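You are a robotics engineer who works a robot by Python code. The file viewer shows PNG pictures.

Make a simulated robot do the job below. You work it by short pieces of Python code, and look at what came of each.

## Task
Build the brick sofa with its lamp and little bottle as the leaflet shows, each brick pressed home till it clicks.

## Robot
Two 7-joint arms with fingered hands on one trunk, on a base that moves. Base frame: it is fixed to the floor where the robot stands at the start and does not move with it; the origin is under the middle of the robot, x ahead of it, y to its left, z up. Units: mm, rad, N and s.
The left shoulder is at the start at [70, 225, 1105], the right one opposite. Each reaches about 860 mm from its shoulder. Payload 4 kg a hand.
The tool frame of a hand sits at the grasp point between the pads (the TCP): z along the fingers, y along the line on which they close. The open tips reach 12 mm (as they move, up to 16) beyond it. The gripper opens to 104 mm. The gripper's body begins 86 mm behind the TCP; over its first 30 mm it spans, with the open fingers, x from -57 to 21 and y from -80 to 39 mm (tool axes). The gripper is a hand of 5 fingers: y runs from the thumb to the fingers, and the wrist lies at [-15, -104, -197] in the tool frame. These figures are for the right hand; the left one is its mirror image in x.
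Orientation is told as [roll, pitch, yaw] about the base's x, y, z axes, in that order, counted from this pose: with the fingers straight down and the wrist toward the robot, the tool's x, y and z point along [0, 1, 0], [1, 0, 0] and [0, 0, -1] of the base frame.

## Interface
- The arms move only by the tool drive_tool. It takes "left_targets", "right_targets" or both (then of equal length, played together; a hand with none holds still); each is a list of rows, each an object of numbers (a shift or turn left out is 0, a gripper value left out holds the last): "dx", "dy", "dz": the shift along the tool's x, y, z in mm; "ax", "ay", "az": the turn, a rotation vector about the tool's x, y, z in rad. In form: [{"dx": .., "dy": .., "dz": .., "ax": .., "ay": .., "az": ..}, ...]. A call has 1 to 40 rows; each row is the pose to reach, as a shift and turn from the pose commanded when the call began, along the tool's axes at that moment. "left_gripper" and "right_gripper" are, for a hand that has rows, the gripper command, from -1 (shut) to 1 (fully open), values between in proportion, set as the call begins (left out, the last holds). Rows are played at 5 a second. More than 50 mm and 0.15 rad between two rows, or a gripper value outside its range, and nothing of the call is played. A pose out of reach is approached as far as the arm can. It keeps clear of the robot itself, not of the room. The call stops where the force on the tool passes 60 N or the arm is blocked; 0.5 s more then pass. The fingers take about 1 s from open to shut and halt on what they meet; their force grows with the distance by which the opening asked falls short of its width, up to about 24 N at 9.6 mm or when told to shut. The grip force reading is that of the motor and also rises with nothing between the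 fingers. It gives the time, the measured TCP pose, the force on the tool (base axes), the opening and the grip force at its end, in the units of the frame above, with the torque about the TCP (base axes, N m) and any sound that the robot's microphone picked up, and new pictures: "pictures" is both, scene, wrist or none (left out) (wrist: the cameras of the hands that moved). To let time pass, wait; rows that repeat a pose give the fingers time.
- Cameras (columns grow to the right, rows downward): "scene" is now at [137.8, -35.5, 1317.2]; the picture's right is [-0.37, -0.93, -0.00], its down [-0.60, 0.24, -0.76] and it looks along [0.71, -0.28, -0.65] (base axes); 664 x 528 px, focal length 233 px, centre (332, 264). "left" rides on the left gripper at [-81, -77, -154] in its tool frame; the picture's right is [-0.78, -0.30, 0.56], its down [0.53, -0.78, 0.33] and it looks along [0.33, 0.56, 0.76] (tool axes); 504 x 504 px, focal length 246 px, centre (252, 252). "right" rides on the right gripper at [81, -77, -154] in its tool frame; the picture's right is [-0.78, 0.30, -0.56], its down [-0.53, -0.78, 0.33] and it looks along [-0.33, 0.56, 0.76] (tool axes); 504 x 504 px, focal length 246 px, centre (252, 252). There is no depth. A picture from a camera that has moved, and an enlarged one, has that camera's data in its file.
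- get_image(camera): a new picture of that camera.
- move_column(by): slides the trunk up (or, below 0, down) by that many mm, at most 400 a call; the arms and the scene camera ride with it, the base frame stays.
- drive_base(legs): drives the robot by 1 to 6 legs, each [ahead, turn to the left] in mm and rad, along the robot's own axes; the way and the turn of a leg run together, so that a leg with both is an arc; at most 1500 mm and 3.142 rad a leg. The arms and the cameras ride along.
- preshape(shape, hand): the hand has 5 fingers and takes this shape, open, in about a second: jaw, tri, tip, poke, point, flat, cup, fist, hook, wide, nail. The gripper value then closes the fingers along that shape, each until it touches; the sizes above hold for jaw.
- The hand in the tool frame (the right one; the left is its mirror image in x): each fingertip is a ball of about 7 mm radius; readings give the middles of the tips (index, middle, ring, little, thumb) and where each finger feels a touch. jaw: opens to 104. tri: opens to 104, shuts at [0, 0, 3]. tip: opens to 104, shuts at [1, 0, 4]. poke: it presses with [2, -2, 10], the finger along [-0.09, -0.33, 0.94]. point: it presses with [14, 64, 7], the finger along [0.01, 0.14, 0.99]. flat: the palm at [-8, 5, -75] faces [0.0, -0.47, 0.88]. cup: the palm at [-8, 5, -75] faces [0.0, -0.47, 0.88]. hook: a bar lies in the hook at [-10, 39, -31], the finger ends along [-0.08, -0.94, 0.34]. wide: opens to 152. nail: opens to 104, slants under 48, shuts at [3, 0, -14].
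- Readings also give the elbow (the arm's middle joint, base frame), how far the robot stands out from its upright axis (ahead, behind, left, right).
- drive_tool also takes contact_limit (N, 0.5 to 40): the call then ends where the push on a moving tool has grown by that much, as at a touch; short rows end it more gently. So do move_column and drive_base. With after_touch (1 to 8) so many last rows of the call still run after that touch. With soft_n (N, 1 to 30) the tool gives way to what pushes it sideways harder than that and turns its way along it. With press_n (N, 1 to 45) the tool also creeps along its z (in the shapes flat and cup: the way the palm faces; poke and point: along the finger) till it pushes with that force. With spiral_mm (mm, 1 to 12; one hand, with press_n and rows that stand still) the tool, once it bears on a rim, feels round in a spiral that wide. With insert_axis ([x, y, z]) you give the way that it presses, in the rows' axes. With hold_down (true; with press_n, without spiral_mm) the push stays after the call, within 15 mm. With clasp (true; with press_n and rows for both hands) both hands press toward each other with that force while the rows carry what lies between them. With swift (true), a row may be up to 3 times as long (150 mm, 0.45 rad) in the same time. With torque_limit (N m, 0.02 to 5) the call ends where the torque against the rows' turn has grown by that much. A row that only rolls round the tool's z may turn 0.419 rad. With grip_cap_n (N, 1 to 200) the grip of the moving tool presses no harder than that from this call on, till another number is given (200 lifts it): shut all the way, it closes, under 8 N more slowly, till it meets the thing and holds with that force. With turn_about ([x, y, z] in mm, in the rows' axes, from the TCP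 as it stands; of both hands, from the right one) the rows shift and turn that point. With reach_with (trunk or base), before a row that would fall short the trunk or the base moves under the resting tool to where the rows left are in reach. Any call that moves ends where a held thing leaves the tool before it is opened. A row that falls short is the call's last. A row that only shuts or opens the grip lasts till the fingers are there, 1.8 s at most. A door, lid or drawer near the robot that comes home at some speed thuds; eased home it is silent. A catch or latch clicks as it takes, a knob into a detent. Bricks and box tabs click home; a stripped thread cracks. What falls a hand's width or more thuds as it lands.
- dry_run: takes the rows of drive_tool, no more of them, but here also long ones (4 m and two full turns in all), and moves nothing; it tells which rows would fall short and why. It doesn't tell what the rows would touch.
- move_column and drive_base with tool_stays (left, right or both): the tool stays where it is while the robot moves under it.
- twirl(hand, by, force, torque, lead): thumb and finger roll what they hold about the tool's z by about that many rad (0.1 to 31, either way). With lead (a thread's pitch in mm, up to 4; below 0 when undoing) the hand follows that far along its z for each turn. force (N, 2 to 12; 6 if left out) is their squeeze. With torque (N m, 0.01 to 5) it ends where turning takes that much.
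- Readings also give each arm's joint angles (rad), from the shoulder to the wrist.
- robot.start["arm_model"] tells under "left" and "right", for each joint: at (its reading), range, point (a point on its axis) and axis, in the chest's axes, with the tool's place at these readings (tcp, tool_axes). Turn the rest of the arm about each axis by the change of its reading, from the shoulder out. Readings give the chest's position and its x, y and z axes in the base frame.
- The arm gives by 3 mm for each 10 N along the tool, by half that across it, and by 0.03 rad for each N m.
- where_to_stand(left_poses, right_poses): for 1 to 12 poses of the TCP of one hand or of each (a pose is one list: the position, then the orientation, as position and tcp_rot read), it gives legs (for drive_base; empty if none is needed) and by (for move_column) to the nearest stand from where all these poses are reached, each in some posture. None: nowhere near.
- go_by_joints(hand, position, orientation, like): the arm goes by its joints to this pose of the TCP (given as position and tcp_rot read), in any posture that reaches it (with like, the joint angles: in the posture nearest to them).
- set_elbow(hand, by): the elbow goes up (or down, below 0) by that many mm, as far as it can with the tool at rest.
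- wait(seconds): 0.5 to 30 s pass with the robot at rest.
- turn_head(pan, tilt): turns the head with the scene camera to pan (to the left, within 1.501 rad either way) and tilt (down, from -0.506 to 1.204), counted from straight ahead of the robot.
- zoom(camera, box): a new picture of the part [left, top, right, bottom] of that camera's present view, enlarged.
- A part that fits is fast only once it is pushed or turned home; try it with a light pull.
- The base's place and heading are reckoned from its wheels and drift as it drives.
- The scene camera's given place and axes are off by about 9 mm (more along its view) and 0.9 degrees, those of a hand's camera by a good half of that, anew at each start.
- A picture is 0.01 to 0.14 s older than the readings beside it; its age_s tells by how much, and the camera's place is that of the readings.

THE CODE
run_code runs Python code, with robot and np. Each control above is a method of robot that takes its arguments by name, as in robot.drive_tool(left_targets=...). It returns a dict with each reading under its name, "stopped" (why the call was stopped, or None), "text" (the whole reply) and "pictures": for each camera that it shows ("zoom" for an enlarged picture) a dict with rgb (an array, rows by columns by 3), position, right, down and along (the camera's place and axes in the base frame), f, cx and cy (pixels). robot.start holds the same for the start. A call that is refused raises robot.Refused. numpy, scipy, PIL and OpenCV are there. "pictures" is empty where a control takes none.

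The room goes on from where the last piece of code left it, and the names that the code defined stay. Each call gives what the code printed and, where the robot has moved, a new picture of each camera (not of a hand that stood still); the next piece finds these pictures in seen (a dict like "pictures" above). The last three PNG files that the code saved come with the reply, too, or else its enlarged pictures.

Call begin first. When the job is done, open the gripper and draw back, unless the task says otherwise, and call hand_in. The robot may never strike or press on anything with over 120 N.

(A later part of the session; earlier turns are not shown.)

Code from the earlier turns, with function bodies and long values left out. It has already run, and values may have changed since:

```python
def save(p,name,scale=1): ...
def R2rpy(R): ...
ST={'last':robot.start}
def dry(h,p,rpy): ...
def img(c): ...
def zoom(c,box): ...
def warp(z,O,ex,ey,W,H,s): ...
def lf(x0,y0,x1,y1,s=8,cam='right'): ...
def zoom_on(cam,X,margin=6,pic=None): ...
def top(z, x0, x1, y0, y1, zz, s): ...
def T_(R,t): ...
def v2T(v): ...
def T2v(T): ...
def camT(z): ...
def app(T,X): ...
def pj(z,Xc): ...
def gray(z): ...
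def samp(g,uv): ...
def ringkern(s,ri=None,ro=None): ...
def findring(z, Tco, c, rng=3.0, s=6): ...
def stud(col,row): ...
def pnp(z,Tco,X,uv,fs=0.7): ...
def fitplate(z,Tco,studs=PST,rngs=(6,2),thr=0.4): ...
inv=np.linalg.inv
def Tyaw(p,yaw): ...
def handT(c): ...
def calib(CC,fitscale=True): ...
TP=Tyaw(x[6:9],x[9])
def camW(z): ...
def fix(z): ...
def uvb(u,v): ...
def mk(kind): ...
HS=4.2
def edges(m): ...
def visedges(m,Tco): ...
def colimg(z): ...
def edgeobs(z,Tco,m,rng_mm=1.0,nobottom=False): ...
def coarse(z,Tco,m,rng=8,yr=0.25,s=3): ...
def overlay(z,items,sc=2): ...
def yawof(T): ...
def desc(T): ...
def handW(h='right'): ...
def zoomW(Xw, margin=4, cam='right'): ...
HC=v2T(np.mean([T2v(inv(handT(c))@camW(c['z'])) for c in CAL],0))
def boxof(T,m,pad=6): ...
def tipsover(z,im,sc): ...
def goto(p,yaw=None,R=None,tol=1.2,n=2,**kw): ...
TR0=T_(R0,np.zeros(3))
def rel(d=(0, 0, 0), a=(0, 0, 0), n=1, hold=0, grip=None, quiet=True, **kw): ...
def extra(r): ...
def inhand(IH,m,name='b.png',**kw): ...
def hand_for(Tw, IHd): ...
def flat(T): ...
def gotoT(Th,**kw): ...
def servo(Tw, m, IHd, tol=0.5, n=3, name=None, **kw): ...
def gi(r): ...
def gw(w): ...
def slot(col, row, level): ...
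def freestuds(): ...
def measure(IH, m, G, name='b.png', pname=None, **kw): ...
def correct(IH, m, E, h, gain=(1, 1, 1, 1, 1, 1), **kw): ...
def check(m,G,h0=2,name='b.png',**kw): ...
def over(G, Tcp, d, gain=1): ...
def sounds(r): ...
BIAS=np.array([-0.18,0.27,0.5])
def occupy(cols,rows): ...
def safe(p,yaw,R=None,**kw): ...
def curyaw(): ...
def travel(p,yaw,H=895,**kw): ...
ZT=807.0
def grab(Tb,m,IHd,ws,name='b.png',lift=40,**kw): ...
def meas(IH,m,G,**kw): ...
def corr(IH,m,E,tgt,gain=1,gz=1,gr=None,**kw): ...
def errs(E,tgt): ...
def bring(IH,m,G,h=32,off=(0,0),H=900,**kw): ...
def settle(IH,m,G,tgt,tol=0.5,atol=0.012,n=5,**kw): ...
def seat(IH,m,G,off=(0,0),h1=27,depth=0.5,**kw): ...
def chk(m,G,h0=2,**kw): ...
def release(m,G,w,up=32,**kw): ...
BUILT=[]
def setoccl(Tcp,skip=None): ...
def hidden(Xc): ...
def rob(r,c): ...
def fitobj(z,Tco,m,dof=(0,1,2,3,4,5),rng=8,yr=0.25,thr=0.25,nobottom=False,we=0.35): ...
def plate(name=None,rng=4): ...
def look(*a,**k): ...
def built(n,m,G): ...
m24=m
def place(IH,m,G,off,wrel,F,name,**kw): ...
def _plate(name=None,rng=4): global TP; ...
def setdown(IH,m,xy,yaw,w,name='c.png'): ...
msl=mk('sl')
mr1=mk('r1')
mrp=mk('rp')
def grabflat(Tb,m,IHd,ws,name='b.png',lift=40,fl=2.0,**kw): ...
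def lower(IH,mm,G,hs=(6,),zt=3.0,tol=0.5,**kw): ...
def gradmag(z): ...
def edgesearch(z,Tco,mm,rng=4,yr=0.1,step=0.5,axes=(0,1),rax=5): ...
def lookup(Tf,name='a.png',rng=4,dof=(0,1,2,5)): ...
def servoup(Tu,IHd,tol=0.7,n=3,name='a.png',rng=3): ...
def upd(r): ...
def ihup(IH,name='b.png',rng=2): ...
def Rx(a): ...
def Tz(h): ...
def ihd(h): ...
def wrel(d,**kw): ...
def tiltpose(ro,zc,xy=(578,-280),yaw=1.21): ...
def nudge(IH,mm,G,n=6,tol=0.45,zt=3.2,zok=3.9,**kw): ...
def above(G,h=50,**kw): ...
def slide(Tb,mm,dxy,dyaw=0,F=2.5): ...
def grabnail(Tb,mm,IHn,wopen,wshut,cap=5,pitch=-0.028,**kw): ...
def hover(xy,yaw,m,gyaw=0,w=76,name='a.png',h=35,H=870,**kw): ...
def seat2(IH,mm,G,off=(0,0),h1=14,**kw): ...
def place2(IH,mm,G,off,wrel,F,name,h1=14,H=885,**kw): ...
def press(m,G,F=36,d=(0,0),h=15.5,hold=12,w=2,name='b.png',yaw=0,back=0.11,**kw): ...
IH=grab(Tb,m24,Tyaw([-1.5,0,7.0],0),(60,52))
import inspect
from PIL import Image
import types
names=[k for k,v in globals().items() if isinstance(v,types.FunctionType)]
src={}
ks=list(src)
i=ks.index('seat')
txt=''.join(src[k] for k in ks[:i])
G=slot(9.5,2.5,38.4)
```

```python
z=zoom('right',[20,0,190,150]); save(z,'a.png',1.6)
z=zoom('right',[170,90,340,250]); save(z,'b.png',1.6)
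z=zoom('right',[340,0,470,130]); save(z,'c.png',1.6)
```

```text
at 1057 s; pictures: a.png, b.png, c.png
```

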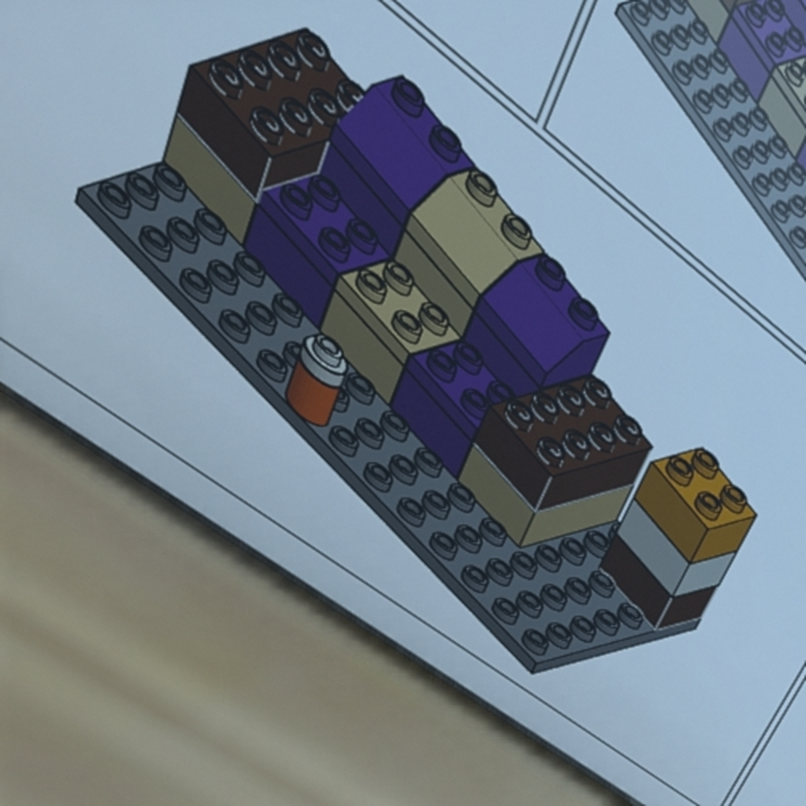

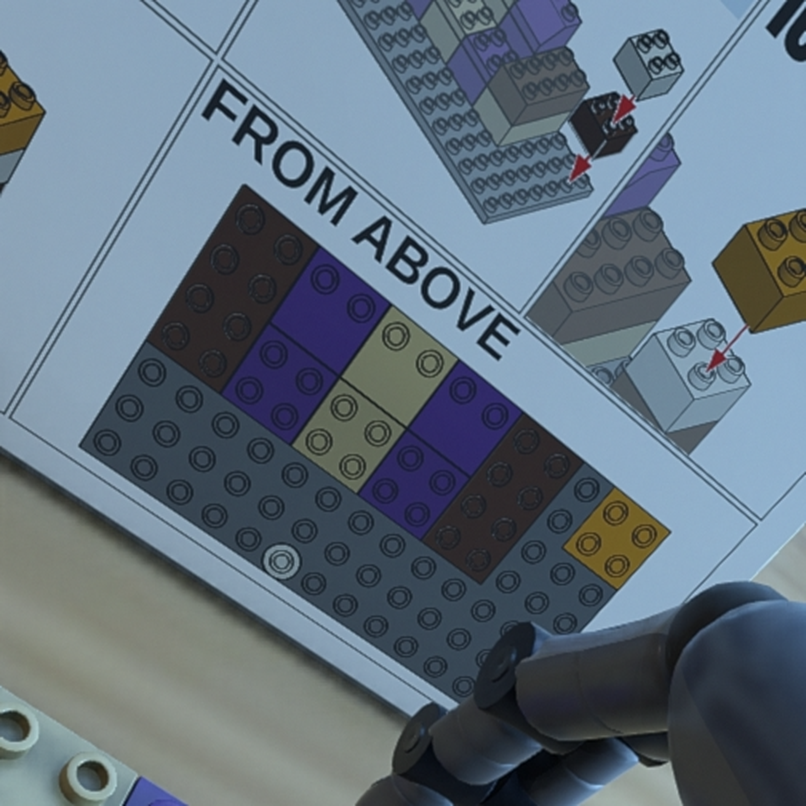

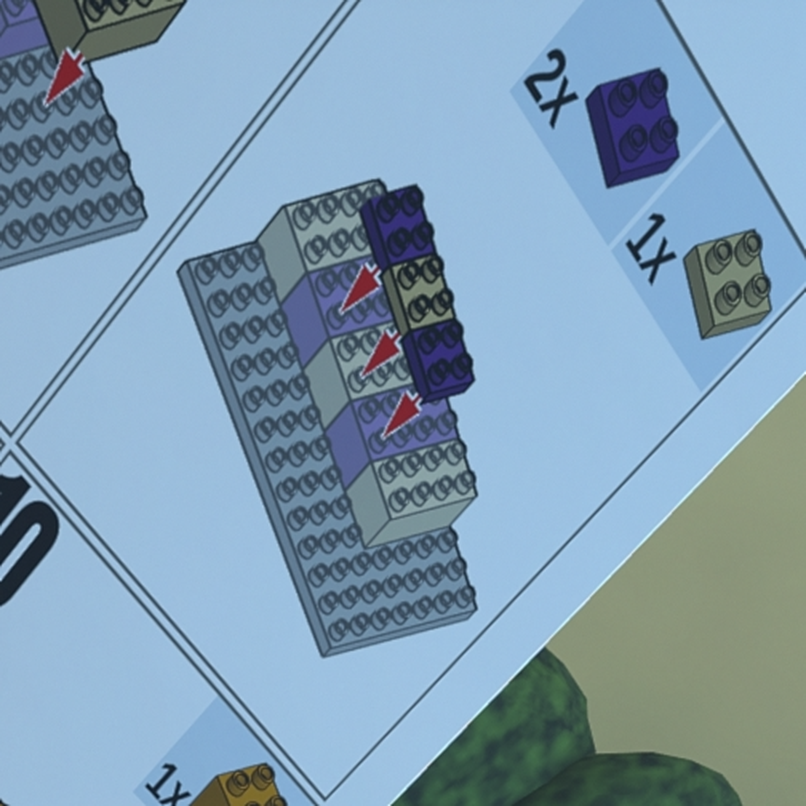

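```python
r=travel([740,-60,900],0.3,H=900,grip=gw(31))
r=rel(hold=4); print(r['right_fingertips']); print(r['text'])
for xy in [(720,-3),(868,-105),(645,93),(639,23),(886,24),(776,164),(868,-145),(632,-134)]:
    out=[]
    for yw in [-1.3,-1.0,-0.5,0,0.5,1.0,1.5,1.9,2.2,2.5]:
        d=dry('right',[xy[0],xy[1],797],[0,0,yw])
        out.append((yw,'short' not in d['text'] or 'no row' in d['text'].lower()))
    print(xy,out)
print(d['text'])
```

```text
[[9.7, 22.0, 4.1], [-9.1, 22.8, 3.1], [-24.5, -7.1, -54.9], [-36.2, -7.0, -61.2], [-0.1, -24.7, 2.6]]
clock: 1063.9
left_position: [368.5, 459.9, 1101.5]
left_tcp_rot: [-0.001, 0.0, 0.159]
left_contact_force: [-0.3, 0.0, -0.2]
left_mean force: [0.13, -0.2, -0.2]
left_torque: [0.02, -0.01, 0.0]
left_width: 103.8
left_grip_force: 0.1
left_shape: jaw
left_fingertips: [[-6.1, 58.0, 3.1], [10.7, 59.0, 3.4], [27.2, 59.8, -0.6], [42.8, 56.9, -18.5], [1.0, -58.7, 1.3]]
left_joint angles: [1.777, 2.002, -0.96, 2.321, 1.841, -1.597, 0.379]
left_elbow: [23.4, 516.5, 1110.0]
right_position: [740.9, -61.1, 898.8]
right_tcp_rot: [0.0, 0.002, 0.302]
right_contact_force: [-0.1, 0.0, -0.8]
right_mean force: [0.19, 0.33, 0.05]
right_torque: [0.02, 0.0, 0.01]
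right_width: 30.7
right_grip_force: 0.1
right_shape: tri
right_fingertips: [[9.7, 22.0, 4.1], [-9.1, 22.8, 3.1], [-24.5, -7.1, -54.9], [-36.2, -7.0, -61.2], [-0.1, -24.7, 2.6]]
right_joint angles: [1.145, 0.763, -1.127, 1.939, 0.82, -1.412, 0.918]
right_elbow: [525.6, -384.2, 1029.9]
right joints allow a turn about the tool's z of: [2.269, -3.491]
trunk travel left (down, up): [-620.0, 320.0]
robot x, y, heading: [161.8, 1.9, 0.159]
stands out: [625.0, 270.0, 603.0, 515.0]
chest position: [160.6, 1.7, 1126.3]
chest axes: [[0.9872, 0.1598, -0.0001], [-0.1598, 0.9872, -0.0001], [0.0001, 0.0001, 1.0]]
head pan, tilt: [-0.501, 0.899]
(720, -3) [(-1.3, True), (-1.0, True), (-0.5, True), (0, True), (0.5, True), (1.0, True), (1.5, True), (1.9, True), (2.2, True), (2.5, True)]
(868, -105) [(-1.3, True), (-1.0, True), (-0.5, True), (0, True), (0.5, True), (1.0, True), (1.5, True), (1.9, False), (2.2, False), (2.5, False)]
(645, 93) [(-1.3, True), (-1.0, True), (-0.5, True), (0, True), (0.5, True), (1.0, True), (1.5, True), (1.9, True), (2.2, True), (2.5, True)]
(639, 23) [(-1.3, True), (-1.0, True), (-0.5, True), (0, True), (0.5, True), (1.0, True), (1.5, True), (1.9, True), (2.2, True), (2.5, True)]
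(886, 24) [(-1.3, False), (-1.0, False), (-0.5, True), (0, True), (0.5, True), (1.0, True), (1.5, False), (1.9, False), (2.2, False), (2.5, False)]
(776, 164) [(-1.3, False), (-1.0, False), (-0.5, True), (0, True), (0.5, True), (1.0, True), (1.5, True), (1.9, True), (2.2, False), (2.5, False)]
(868, -145) [(-1.3, True), (-1.0, True), (-0.5, True), (0, True), (0.5, True), (1.0, True), (1.5, True), (1.9, False), (2.2, False), (2.5, False)]
(632, -134) [(-1.3, True), (-1.0, True), (-0.5, True), (0, True), (0.5, True), (1.0, True), (1.5, True), (1.9, True), (2.2, True), (2.5, True)]
every row is in reach
right fingertips at the last pose, as now bent (base frame): [[611.0, -127.0, 796.0], [621.0, -112.0, 796.0], [654.0, -118.0, 855.0], [662.0, -109.0, 861.0], [653.0, -148.0, 797.0]]
at 1064 s; pictures: scene, right
```

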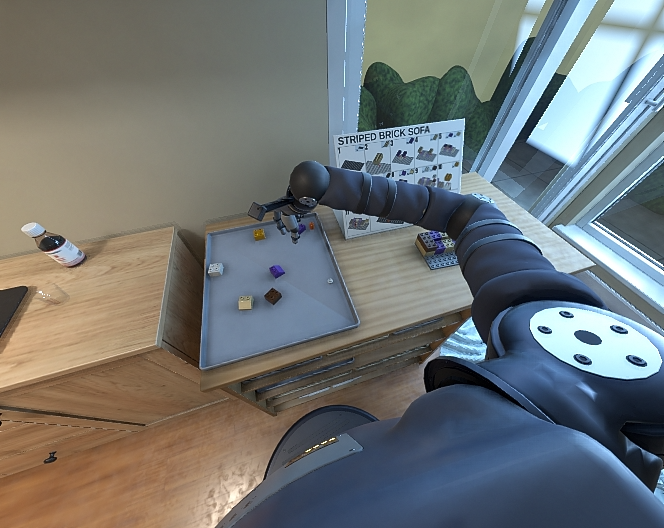

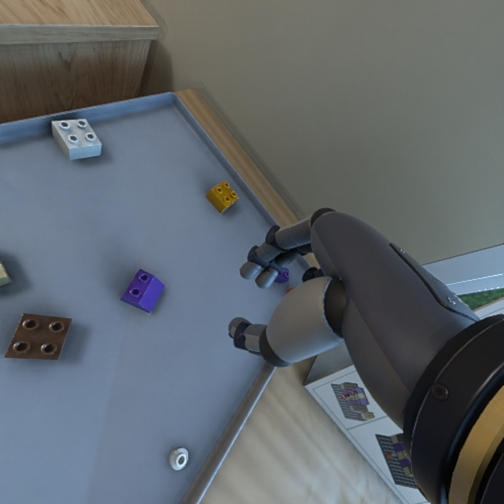

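```python
safe(np.array([860,-105,860.]),-0.7,grip=gw(44))
upd(robot.wait(seconds=0.5))
Xw=np.array([[868+a,-120+b,h] for a in(-45,45) for b in(-55,45) for h in (783,807)])
z=zoomW(Xw); save(z,'a.png',1.5)
Image.fromarray(top(fix(z),820,920,-180,-70,ZT,7)).save('b.png')
T1=flat(look(Tyaw([868,-105,ZT],-2.55),msl,name='c.png',rng=14,yr=0.5)[0])
```

```text
look xyz 871.03 -104.84 809.34 rpy 0.001 0.003 -2.545 rings 2/2 rms 0.02 edges 104 med 0.04
at 1067 s; pictures: scene, right, a.png, b.png, c.png
```

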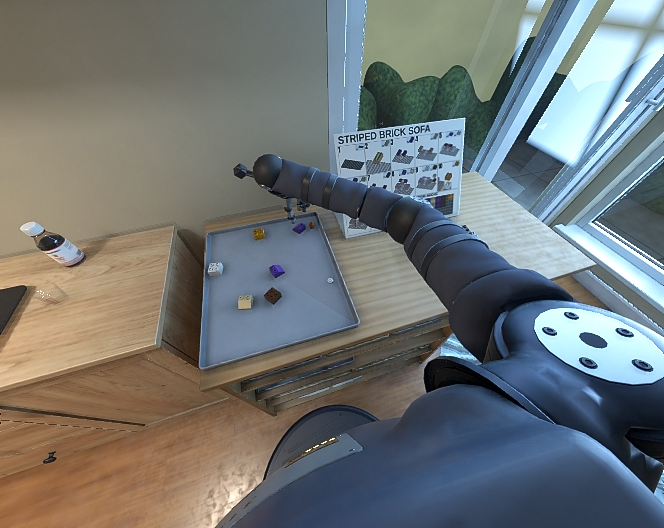

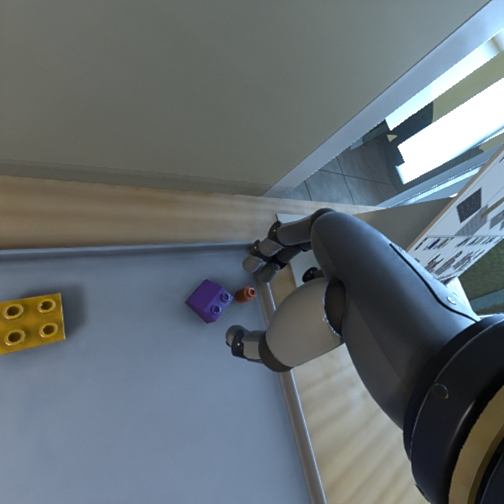

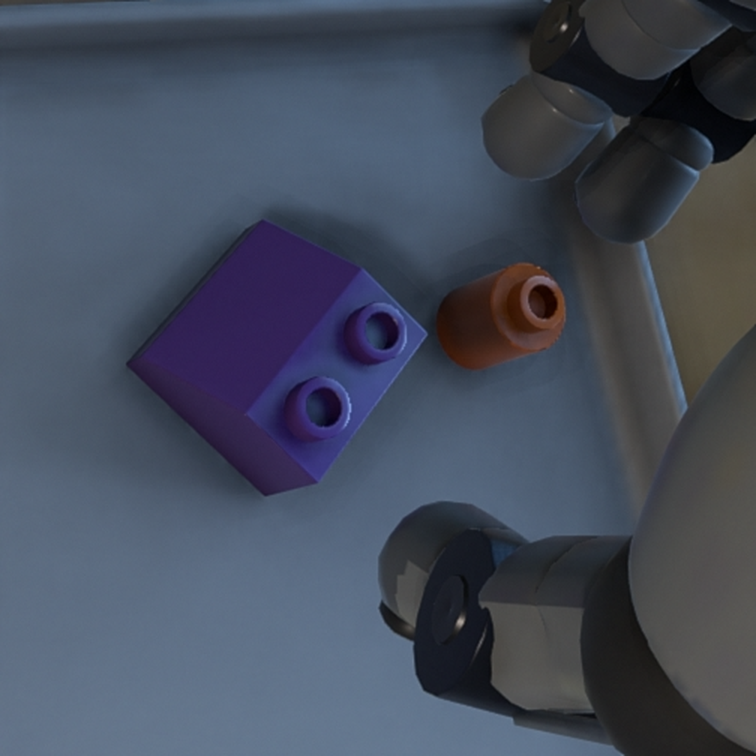

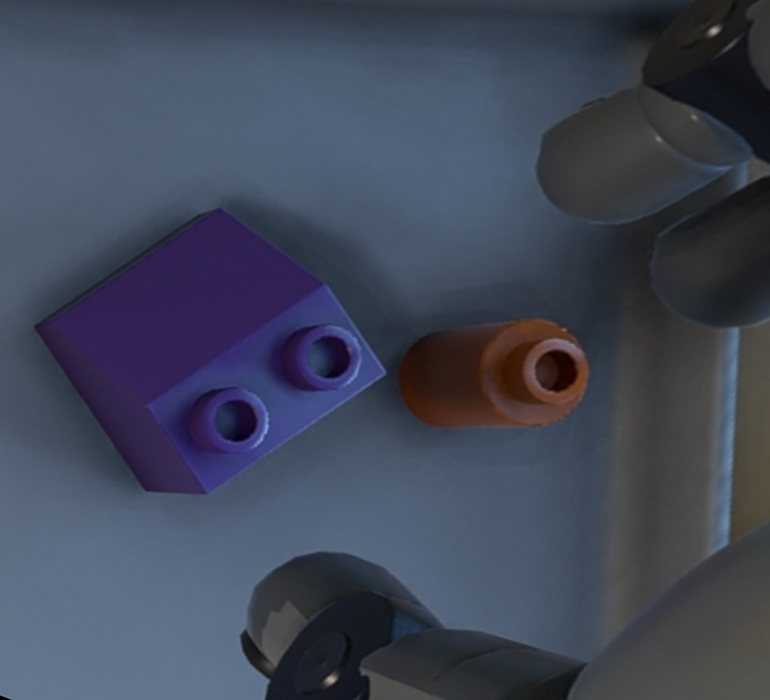

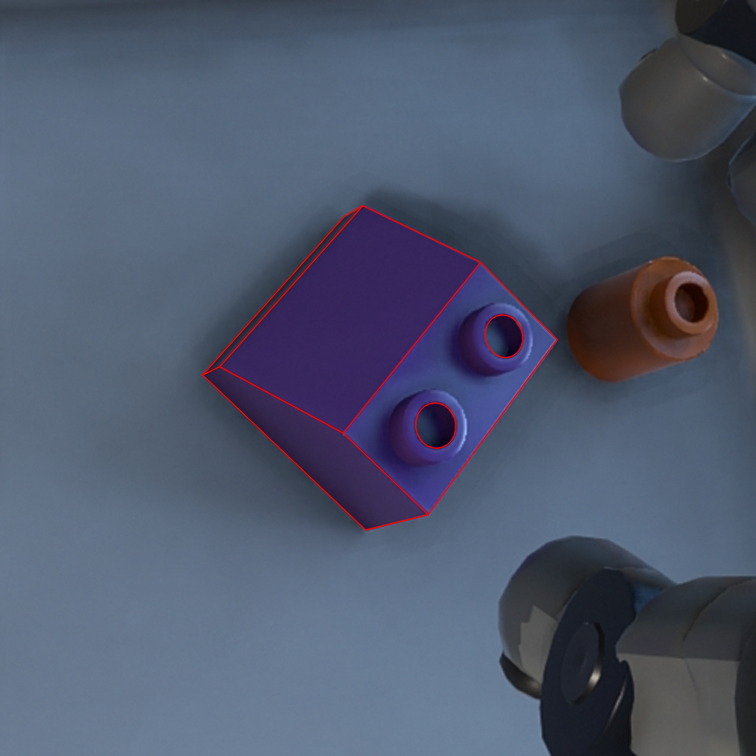

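```python
IHd=Tyaw([0,0,10.3],-np.pi/2)
r=rel(grip=gw(40),hold=3)
Th=hand_for(T1,Tz(-30)@IHd); safe(Th[:3,3],None,R=Th[:3,:3])
gotoT(hand_for(T1,Tz(-24)@IHd),n=1)
T1,IH=servo(T1,msl,Tz(-24)@IHd,tol=0.8,n=3,rng=4,name='a.png')
z=zoomW(boxof(T1,msl,30)); 
Tco=inv(camW(z))@T1
Image.fromarray(tipsover(z,overlay(z,[(Tco,msl,(255,0,0))],1.5),1.5)).save('b.png')
print(ST['last']['right_joint angles'])
```

```text
look xyz 870.56 -105.58 806.48 rpy -0.001 0.005 -2.541 rings 2/2 rms 0.04 edges 96 med 0.05
  off [ 0.24 -0.15 -1.35] 0.001
look xyz 871.94 -105.83 807.52 rpy -0.003 0.007 -2.540 rings 2/2 rms 0.04 edges 95 med 0.05
  off [ 0.14  0.23 -1.39] 0.0
look xyz 870.17 -104.69 806.48 rpy -0.004 0.004 -2.541 rings 2/2 rms 0.03 edges 95 med 0.06
  off [ 0.65 -0.69  0.06] 0.001
[1.183, 0.295, -1.152, 1.04, 0.459, -1.744, 1.709]
at 1073 s; pictures: scene, right, a.png, b.png
```

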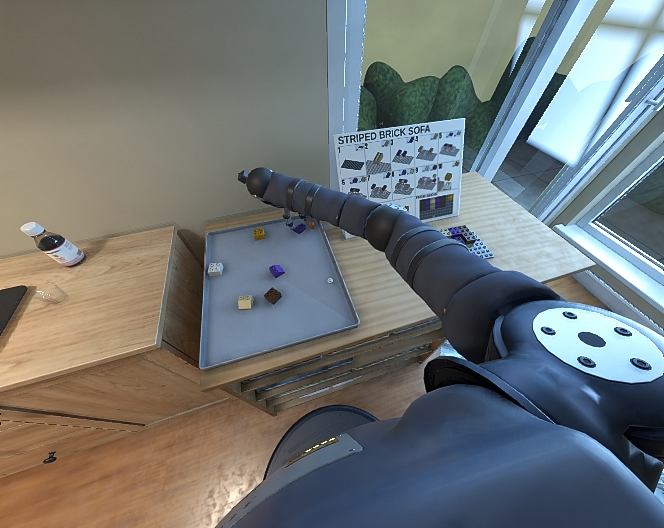

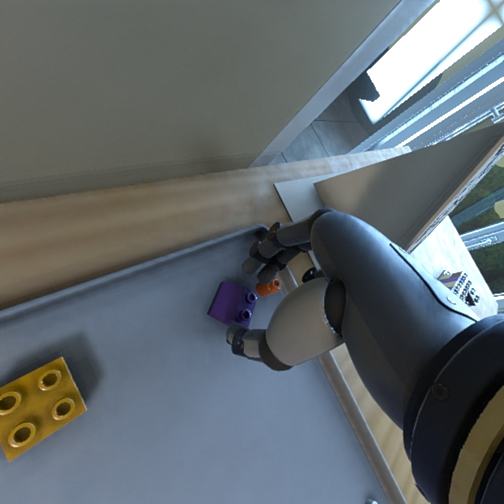

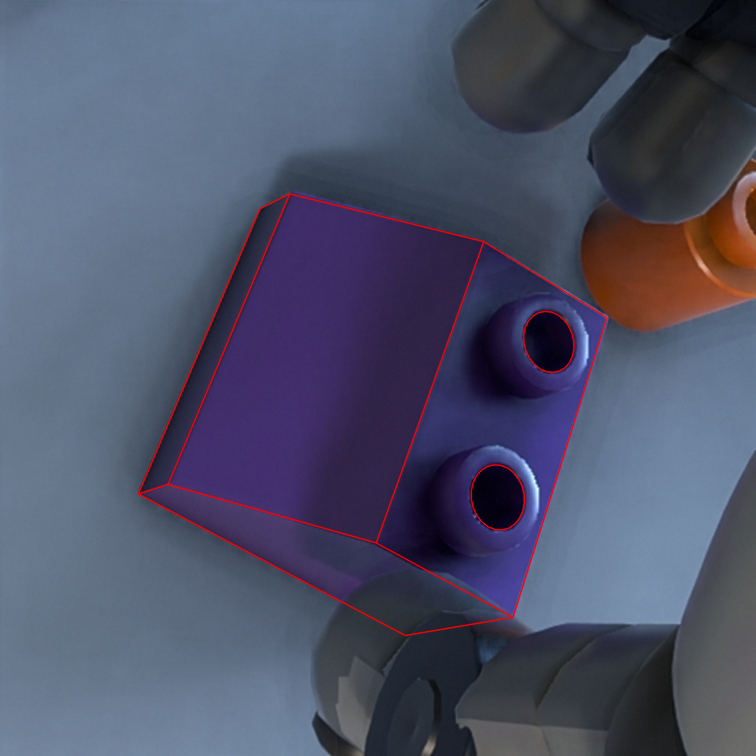

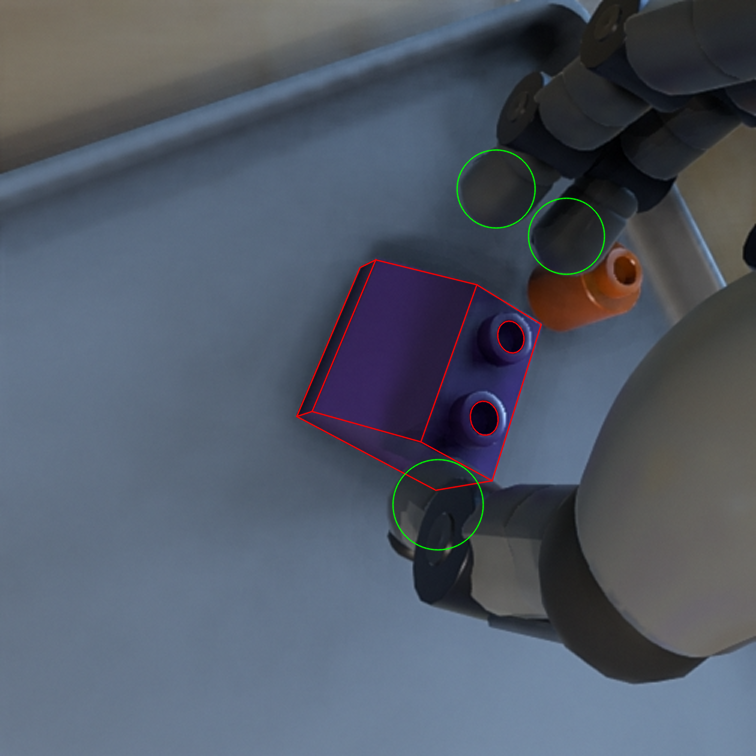

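```python
_visedges=visedges if '_visedges' not in globals() else _visedges
RR=7.7
def visedges(m,Tco):
    if m['kind'] not in('r1','rp'): return _visedges(m,Tco)
    cam=inv(Tco)[:3,3]; a0=np.arctan2(cam[1],cam[0]); da=np.arccos(min(1,RR/np.hypot(*cam[:2]))); E=[]
    t=-HS;u=-HS-m['H']; pt=lambda a,h,r=RR+0.03: np.array([r*np.cos(a),r*np.sin(a),h])
    A=a0+np.linspace(-2.2,2.2,17); E+=[(pt(A[i],t),pt(A[i+1],t)) for i in range(16)]
    A=a0+np.linspace(-da,da,13); E+=[(pt(A[i],u),pt(A[i+1],u)) for i in range(12)]
    E+=[(pt(a0+s*da,t,RR),pt(a0+s*da,u,RR)) for s in(-1,1)]
    return E
To,z,Tco=look(Tyaw([866.5,-148,ZT],0),mr1,name='a.png',rng=4,yr=0,dof=(0,1,2),we=1)
print(desc(TR0@HC@Tco))
print(np.array(ST['last']['right_fingertips'])[[0,1,4]])
```

```text
look xyz 866.60 -145.37 809.16 rpy 0.000 0.000 -0.000 rings 1/1 rms 0.05 edges 16 med 0.02
xyz 32.21 -26.61 -11.06 rpy 0.002 -0.002 0.971
[[  8.9  27.2   3.7]
 [ -7.7  26.9   3.6]
 [  0.1 -27.7   2.6]]
at 1073 s; pictures: scene, a.png
```

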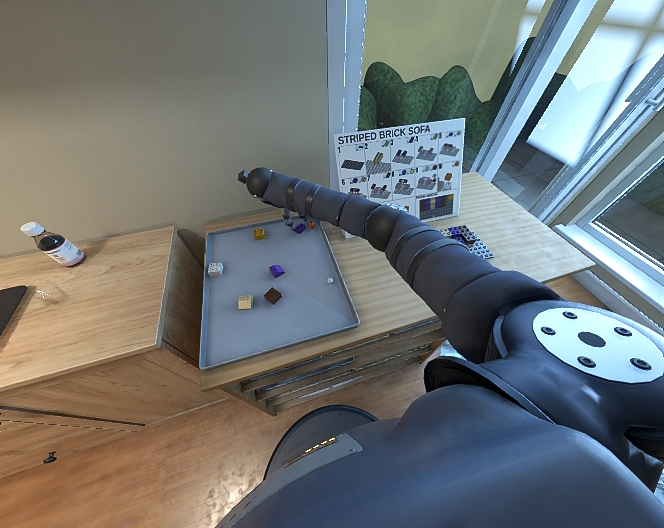

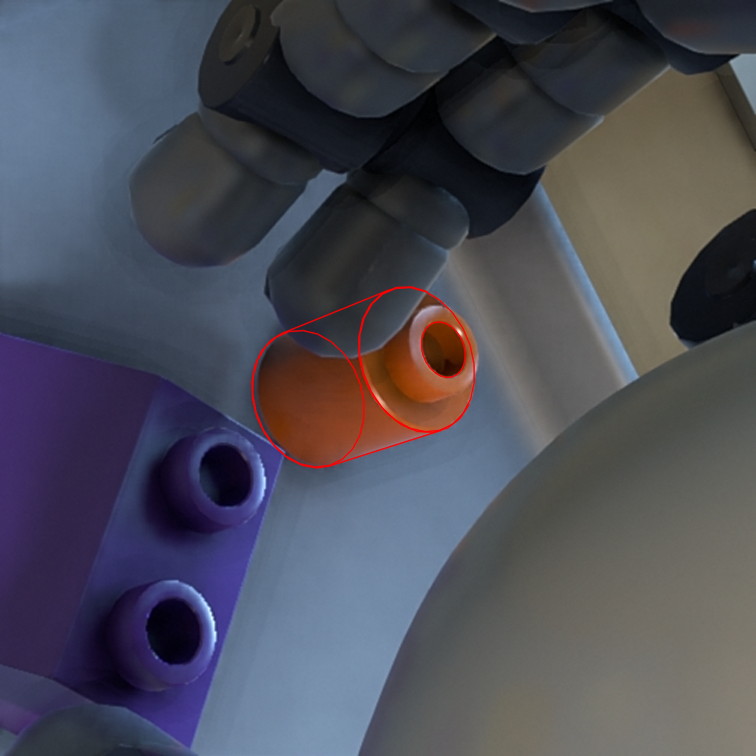

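```python
IHd=Tyaw([0,-0.3,10.3],-np.pi/2)
r=rel((0.3,-0.3,-12),n=3,contact_limit=2)
T1,IH=servo(flat(T1),msl,Tz(-12)@IHd,tol=0.9,n=2,rng=3)
r=rel(IH[:3,3]-IHd[:3,3],n=4,contact_limit=2)
T1,IH=servo(flat(T1),msl,IHd,tol=0.9,n=3,rng=3,name='a.png')
for w in (32,26): r=rel(grip=gw(w),hold=3)
gi(r); IH=inhand(IH,msl,None,rng=3)
r=rel((-4,4,6),n=3); gi(r); r=rel((-25,20,0),n=3); gi(r); sounds(r)
IH=inhand(IH,msl,'b.png',rng=3)
```

```text
look xyz 871.49 -106.59 807.12 rpy 0.005 0.002 -2.539 rings 2/2 rms 0.04 edges 101 med 0.07
  off [-0.36 -0.67 -0.58] 0.003
look xyz 871.59 -105.81 808.85 rpy 0.003 -0.003 -2.542 rings 2/2 rms 0.03 edges 100 med 0.10
  off [-0.6   1.88  0.55] -0.001
look xyz 870.80 -106.49 807.21 rpy 0.003 -0.002 -2.545 rings 2/2 rms 0.03 edges 98 med 0.10
  off [-0.3  -0.18 -0.16] -0.001
w 27.4 g 4.1 F [-0.8, 0.1, 0.5] tips [[8.5, 20.9, 3.4], [-9.4, 20.9, 4.4], [-0.3, -22.4, 3.0]] touch [[9.2, 15.6, 4.3], [-9.2, 14.4, 4.6], None, None, [0.0, -16.2, 2.8]] None
inhand xyz 0.43 -1.18 8.76 rpy 0.017 0.011 -1.563 rings 2/2 rms 0.02 edges 89 med 0.09
w 27.5 g 2.8 F [-0.1, 0.6, -0.5] tips [[7.9, 21.5, 3.9], [-9.4, 20.9, 4.4], [-0.3, -22.4, 3.0]] touch [[7.8, 16.7, 4.1], [-9.4, 15.5, 3.5], None, None, [-0.3, -16.4, 2.9]] None
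w 28.4 g 5.6 F [0.0, -0.3, 0.4] tips [[7.9, 21.5, 3.9], [-8.1, 21.2, 3.9], [-0.1, -21.2, 3.0]] touch [[8.3, 15.0, 4.3], [-7.7, 15.7, 4.2], None, None, [0.0, -15.7, 2.6]] None
inhand xyz 0.49 -0.54 9.59 rpy -0.002 -0.006 -1.571 rings 2/2 rms 0.03 edges 87 med 0.08
at 1083 s; pictures: scene, right, a.png, b.png
```

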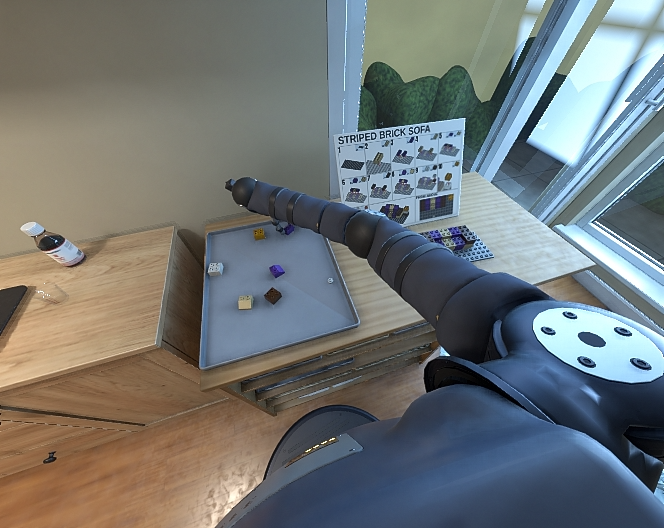

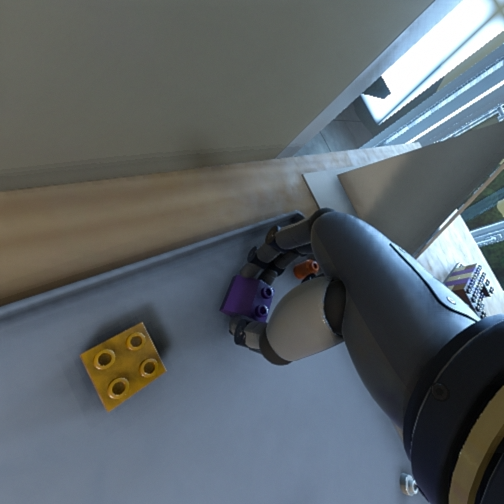

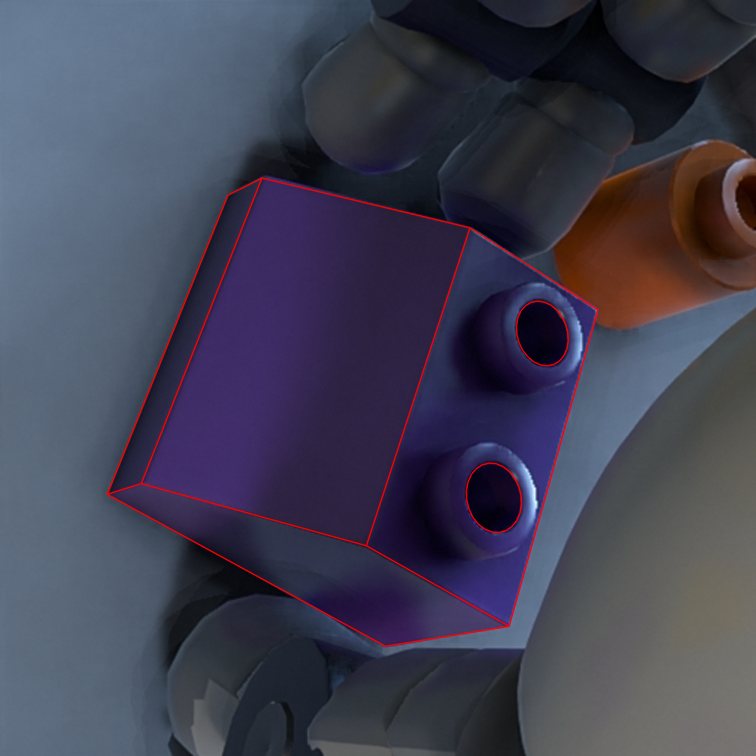

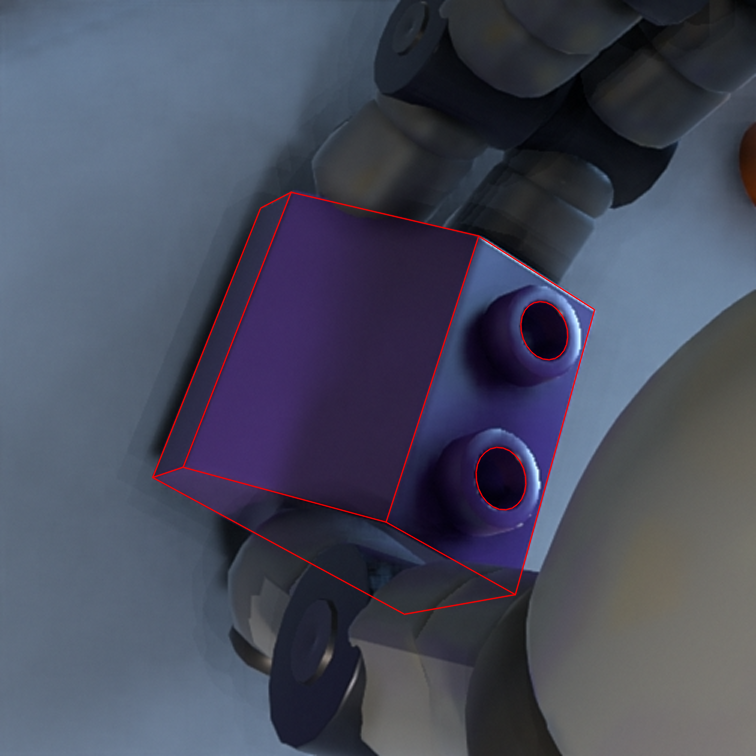

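```python
r=rel((0,0,15),n=2)
T1=setdown(IH,msl,(770,-85),-1.0,42,name='a.png')
IHs=Tyaw([0,3.3,9.3],-np.pi/2)
IH=grab(T1,msl,IHs,(31,24))
```

```text
inhand xyz 0.60 -0.78 9.12 rpy -0.006 0.010 -1.585 rings 2/2 rms 0.04 edges 84 med 0.06
w 29.0 g 6.4 F [0.1, 0.2, 0.9] tips [[9.3, 20.4, 4.5], [-9.2, 20.4, 4.8], [0.3, -22.0, 2.4]] touch [[8.5, 15.8, 3.7], [-9.1, 15.1, 4.3], None, None, [0.8, -15.5, 2.6]] None
look xyz 769.67 -84.97 806.84 rpy 0.008 0.000 -0.998 rings 2/2 rms 0.04 edges 90 med 0.06
look xyz 768.74 -86.58 806.93 rpy 0.006 -0.000 -0.997 rings 2/2 rms 0.04 edges 100 med 0.05
  off [-1.36  1.13 -0.05] -0.006
look xyz 769.38 -84.91 807.58 rpy 0.008 -0.000 -0.997 rings 2/2 rms 0.04 edges 103 med 0.05
  off [-0.57 -0.26  0.03] 0.003
look xyz 769.04 -84.68 806.95 rpy 0.008 0.001 -0.999 rings 2/2 rms 0.05 edges 111 med 0.05
  off [2.37 1.3  0.49] 0.001
look xyz 769.47 -85.95 807.28 rpy 0.008 -0.001 -0.999 rings 2/2 rms 0.05 edges 111 med 0.05
  off [-0.25 -0.61  0.54] 0.0
w 28.2 g 10.1 F [-0.3, -0.3, 0.6] tips [[8.4, 19.1, 3.8], [-8.5, 20.6, 3.7], [-0.5, -22.3, 3.0]] touch [[8.7, 15.3, 4.1], [-7.6, 15.6, 3.7], None, None, [0.4, -16.5, 2.7]] None
w 27.3 g 8.6 F [0.2, -0.8, -0.6] tips [[7.9, 20.0, 4.1], [-9.2, 20.5, 3.6], [-0.5, -22.3, 3.0]] touch [[8.6, 14.4, 4.2], [-9.0, 14.8, 4.1], None, None, [-0.3, -15.8, 3.1]] None
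inhand xyz -0.26 2.45 9.69 rpy 0.000 -0.019 -1.564 rings 2/2 rms 0.04 edges 91 med 0.06
at 1103 s; pictures: scene, right, a.png, b.png
```

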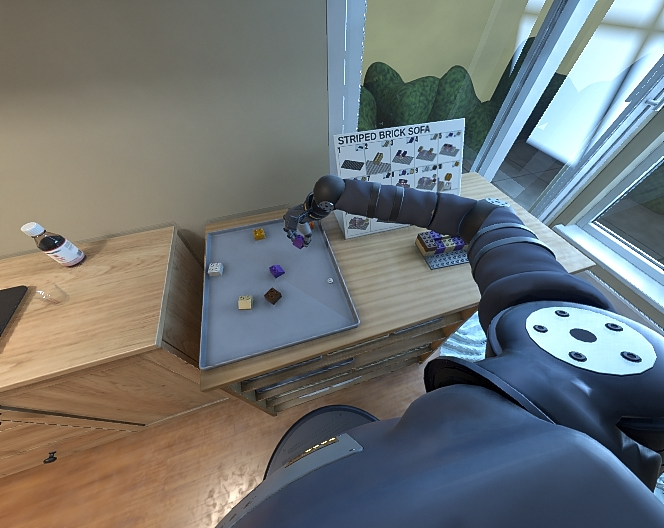

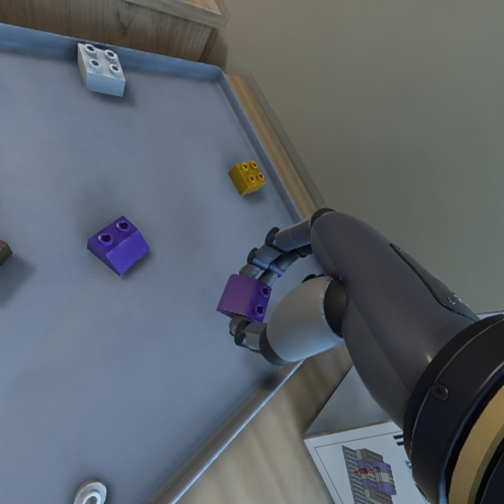

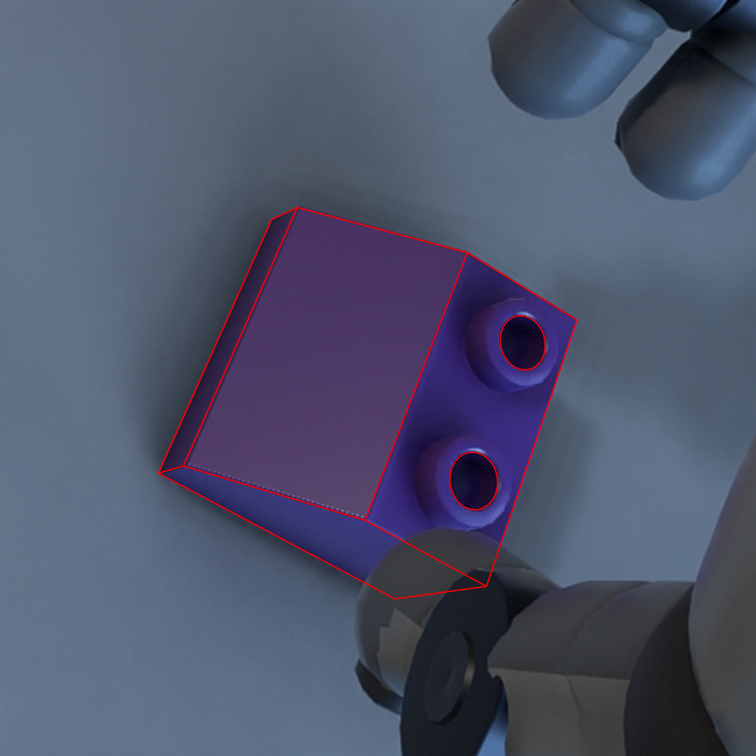

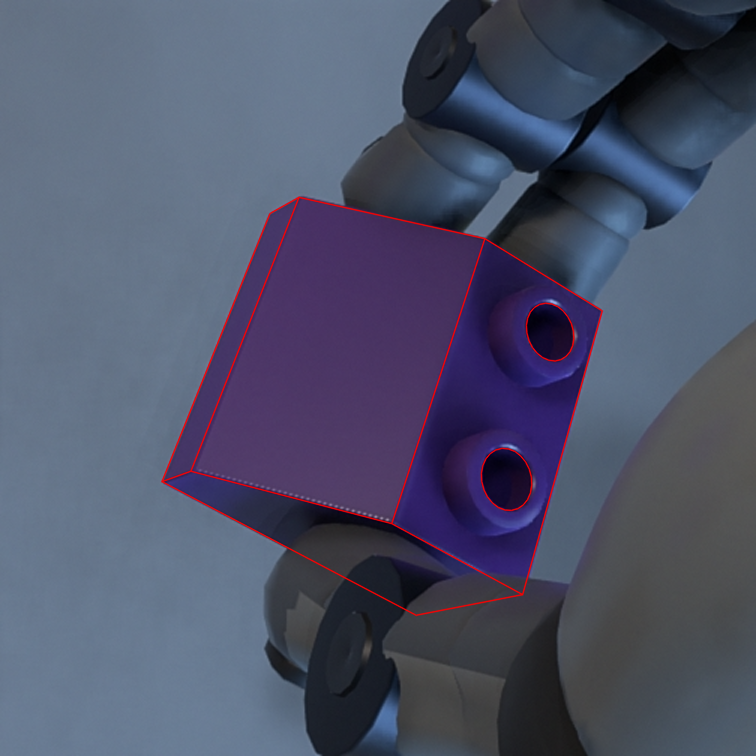

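```python
G=slot(3.5,1.5,57.6)
Th=hand_for(TP@G@Tz(3),IH); print(R2rpy(Th[:3,:3]),Th[:3,3])
d=dry('right',Th[:3,3],R2rpy(Th[:3,:3])); print(d['text'][:300])
Th=hand_for(TP@G@Tz(40),IH)
travel(Th[:3,3],R2rpy(Th[:3,:3])[2],H=900)
print(ST['last']['right_joint angles'],ST['last']['right_elbow'])
IH,E,Tcp=meas(IH,msl,G,pname='a.png')
for n,m,g in BUILT[5:]:
    try: 
        print(n,end=' '); check(m,g,0,name=None,rng=2,yr=0.02)
    except Exception as e: print(e)
```

```text
[0.02 0.   1.45] [ 673.29 -487.38  840.27]
every row is in reach
right fingertips at the last pose, as now bent (base frame): [[668.0, -467.0, 838.0], [685.0, -469.0, 838.0], [699.0, -494.0, 907.0], [711.0, -498.0, 912.0], [671.0, -509.0, 839.0]]
[1.045, 1.429, -1.112, 1.112, 2.183, -1.534, -1.665] [373.6, -523.8, 1099.5]
err(bottom) xyz -0.30 -0.56 38.25 rpy 0.008 0.015 0.006 | IH xyz -0.55 2.50 9.88 rpy 0.006 0.013 -1.560 | rings 2/2 rms 0.03 edges 69 med 0.08 | plate 42 0.09
purpl check xyz 0.18 0.51 -0.87 rpy 0.010 0.002 0.001 | rings 4/4 rms 0.02 edges 34 med 0.03 | plate 42 0.09
tanpl check xyz -0.09 0.27 0.16 rpy 0.013 0.003 0.001 | rings 4/4 rms 0.03 edges 52 med 0.03 | plate 42 0.09
purpl check xyz 0.02 0.21 0.21 rpy -0.003 -0.002 -0.004 | rings 4/4 rms 0.06 edges 75 med 0.09 | plate 42 0.09
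pur22 check xyz -0.21 0.01 0.62 rpy 0.005 0.001 0.003 | rings 3/4 rms 0.04 edges 40 med 0.06 | plate 42 0.08
tan22 check xyz -0.30 0.22 0.78 rpy 0.008 0.002 -0.001 | rings 4/4 rms 0.05 edges 78 med 0.03 | plate 42 0.08
pur22 check xyz -0.14 0.12 0.55 rpy 0.002 -0.000 -0.002 | rings 4/4 rms 0.02 edges 61 med 0.03 | plate 42 0.08
br24 check xyz -0.07 0.08 -0.11 rpy 0.004 0.002 -0.001 | rings 6/8 rms 0.03 edges 64 med 0.08 | plate 42 0.08
br24 check xyz -0.15 0.27 0.55 rpy 0.005 0.003 -0.003 | rings 8/8 rms 0.03 edges 66 med 0.23 | plate 42 0.08
at 1114 s; pictures: scene, right, a.png, b.png
```

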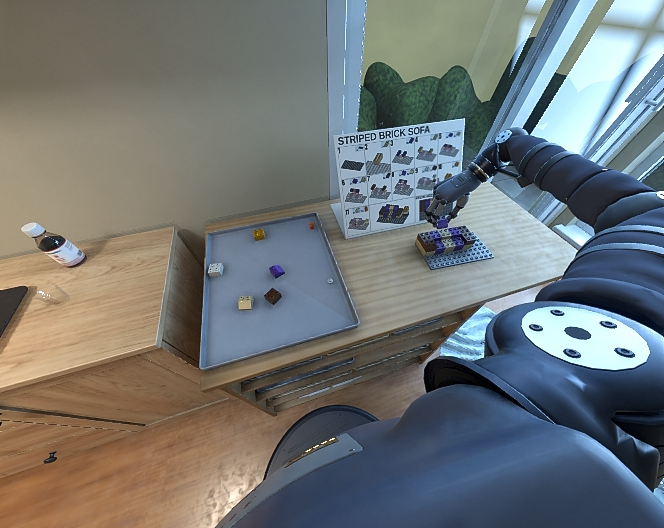

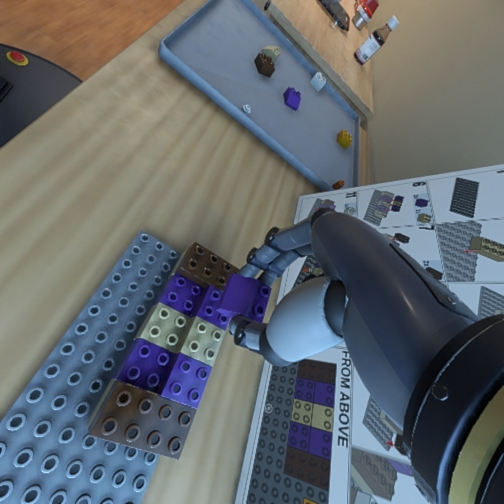

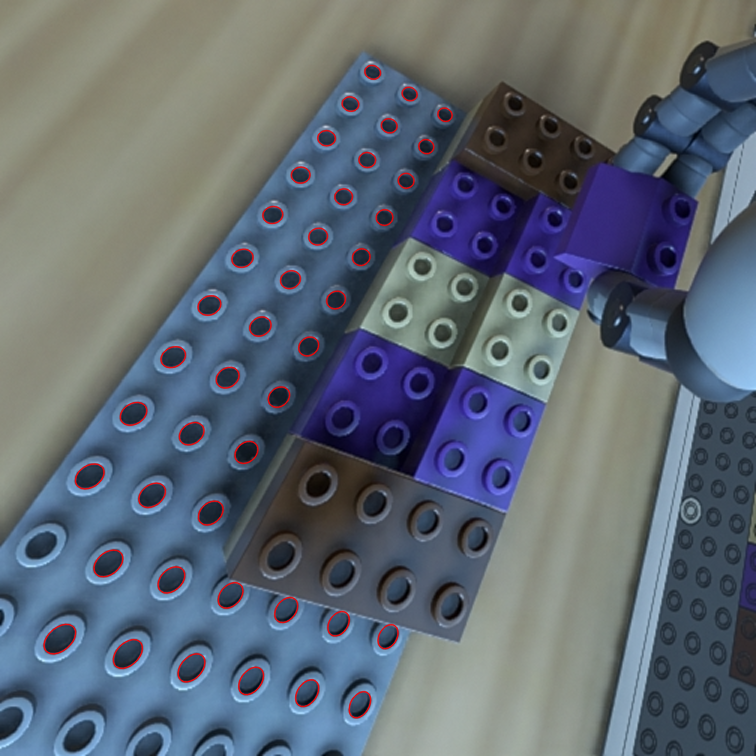

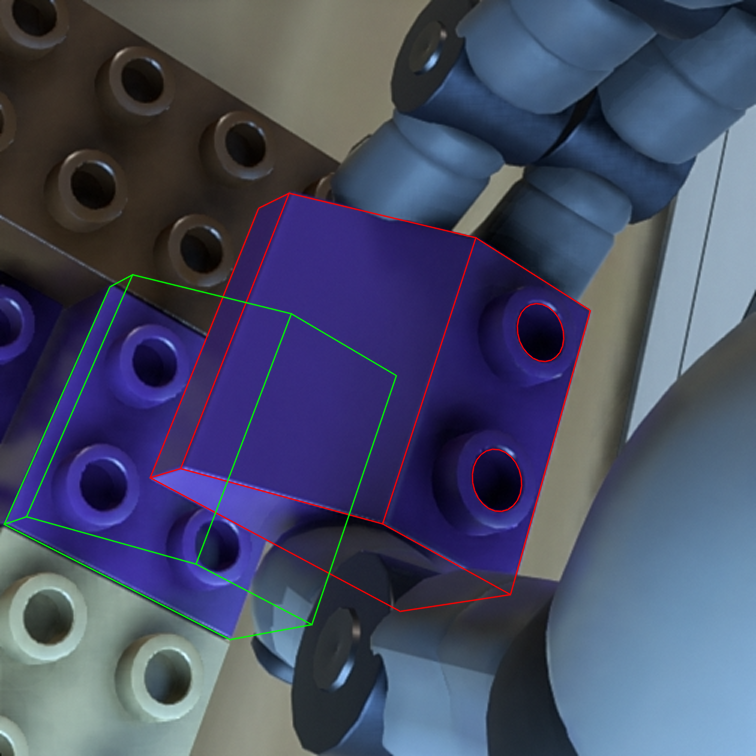

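```python
corr(IH,msl,E,[0,0,18])
IH,E=seat2(IH,msl,G,(0,0),14); gi(ST['last'])
assert errs(E,[0,0,3.5])[0]<0.7 and E[2,3]<4.5, 'not seated'
r=rel((0,0,-0.7))
E,Tcp=release(msl,G,41,name='a.png')
```

```text
err(bottom) xyz 2.17 0.80 18.86 rpy -0.007 -0.021 -0.004 | IH xyz -0.82 2.61 9.74 rpy 0.004 -0.009 -1.561 | rings 2/2 rms 0.03 edges 77 med 0.08 | plate 39 0.07
err(bottom) xyz -0.43 0.75 14.65 rpy 0.009 -0.008 0.000 | IH xyz -0.73 2.56 9.60 rpy 0.007 -0.011 -1.565 | rings 2/2 rms 0.03 edges 79 med 0.10 | plate 38 0.07
err(bottom) xyz -0.33 0.88 14.69 rpy 0.008 -0.009 -0.000 | IH xyz -0.77 2.61 9.68 rpy 0.007 -0.012 -1.566 | rings 2/2 rms 0.03 edges 69 med 0.10 | plate 38 0.08
err(bottom) xyz -1.11 1.16 8.26 rpy 0.007 -0.002 0.003 | IH xyz -0.52 2.25 9.16 rpy 0.015 -0.007 -1.562 | rings 2/2 rms 0.04 edges 84 med 0.08 | plate 37 0.07
err(bottom) xyz -0.40 0.77 7.08 rpy 0.001 0.011 0.003 | IH xyz -0.47 2.20 9.09 rpy 0.015 -0.005 -1.563 | rings 2/2 rms 0.04 edges 82 med 0.09 | plate 38 0.08
err(bottom) xyz 0.45 1.01 2.98 rpy -0.004 0.009 0.015 | IH xyz -0.28 1.77 8.97 rpy 0.012 -0.001 -1.540 | rings 2/2 rms 0.04 edges 84 med 0.08 | plate 37 0.08
[-0.1, -0.3, -0.2]
err(bottom) xyz -0.17 -1.10 5.50 rpy -0.013 0.011 0.000 | IH xyz -0.29 2.52 9.31 rpy 0.003 0.001 -1.554 | rings 2/2 rms 0.03 edges 89 med 0.10 | plate 38 0.07
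[0.3, -0.1, 0.8]
err(bottom) xyz -0.29 1.08 5.18 rpy -0.002 0.004 0.005 | IH xyz -0.21 2.34 9.14 rpy 0.006 0.004 -1.550 | rings 2/2 rms 0.04 edges 83 med 0.08 | plate 36 0.08
[0.6, -0.7, 0.0]
err(bottom) xyz 0.82 -0.09 4.96 rpy -0.001 -0.000 -0.011 | IH xyz -0.16 2.22 9.11 rpy 0.007 0.001 -1.565 | rings 2/2 rms 0.04 edges 85 med 0.09 | plate 37 0.1
[0.5, 1.1, -0.2]
err(bottom) xyz -0.26 0.11 5.24 rpy -0.008 0.013 -0.006 | IH xyz 0.01 2.11 9.68 rpy 0.001 0.013 -1.560 | rings 2/2 rms 0.04 edges 81 med 0.08 | plate 37 0.08
[-0.8, -0.3, -0.4]
err(bottom) xyz -0.15 -0.00 3.98 rpy -0.003 0.013 -0.006 | IH xyz -0.12 2.04 9.54 rpy 0.006 0.014 -1.560 | rings 2/2 rms 0.04 edges 79 med 0.08 | plate 37 0.09
w 28.1 g 10.3 F [0.1, 0.0, 0.1] tips [[8.2, 19.4, 4.6], [-9.2, 20.2, 3.4], [-0.6, -22.0, 3.3]] touch [[8.5, 15.1, 3.8], [-9.1, 14.0, 2.9], None, None, [-0.1, -16.0, 3.2]] None
check xyz 0.04 0.28 3.66 rpy 0.016 -0.011 -0.004 | rings 2/2 rms 0.05 edges 100 med 0.11 | plate 42 0.08
at 1131 s; pictures: scene, right, b.png, a.png
```

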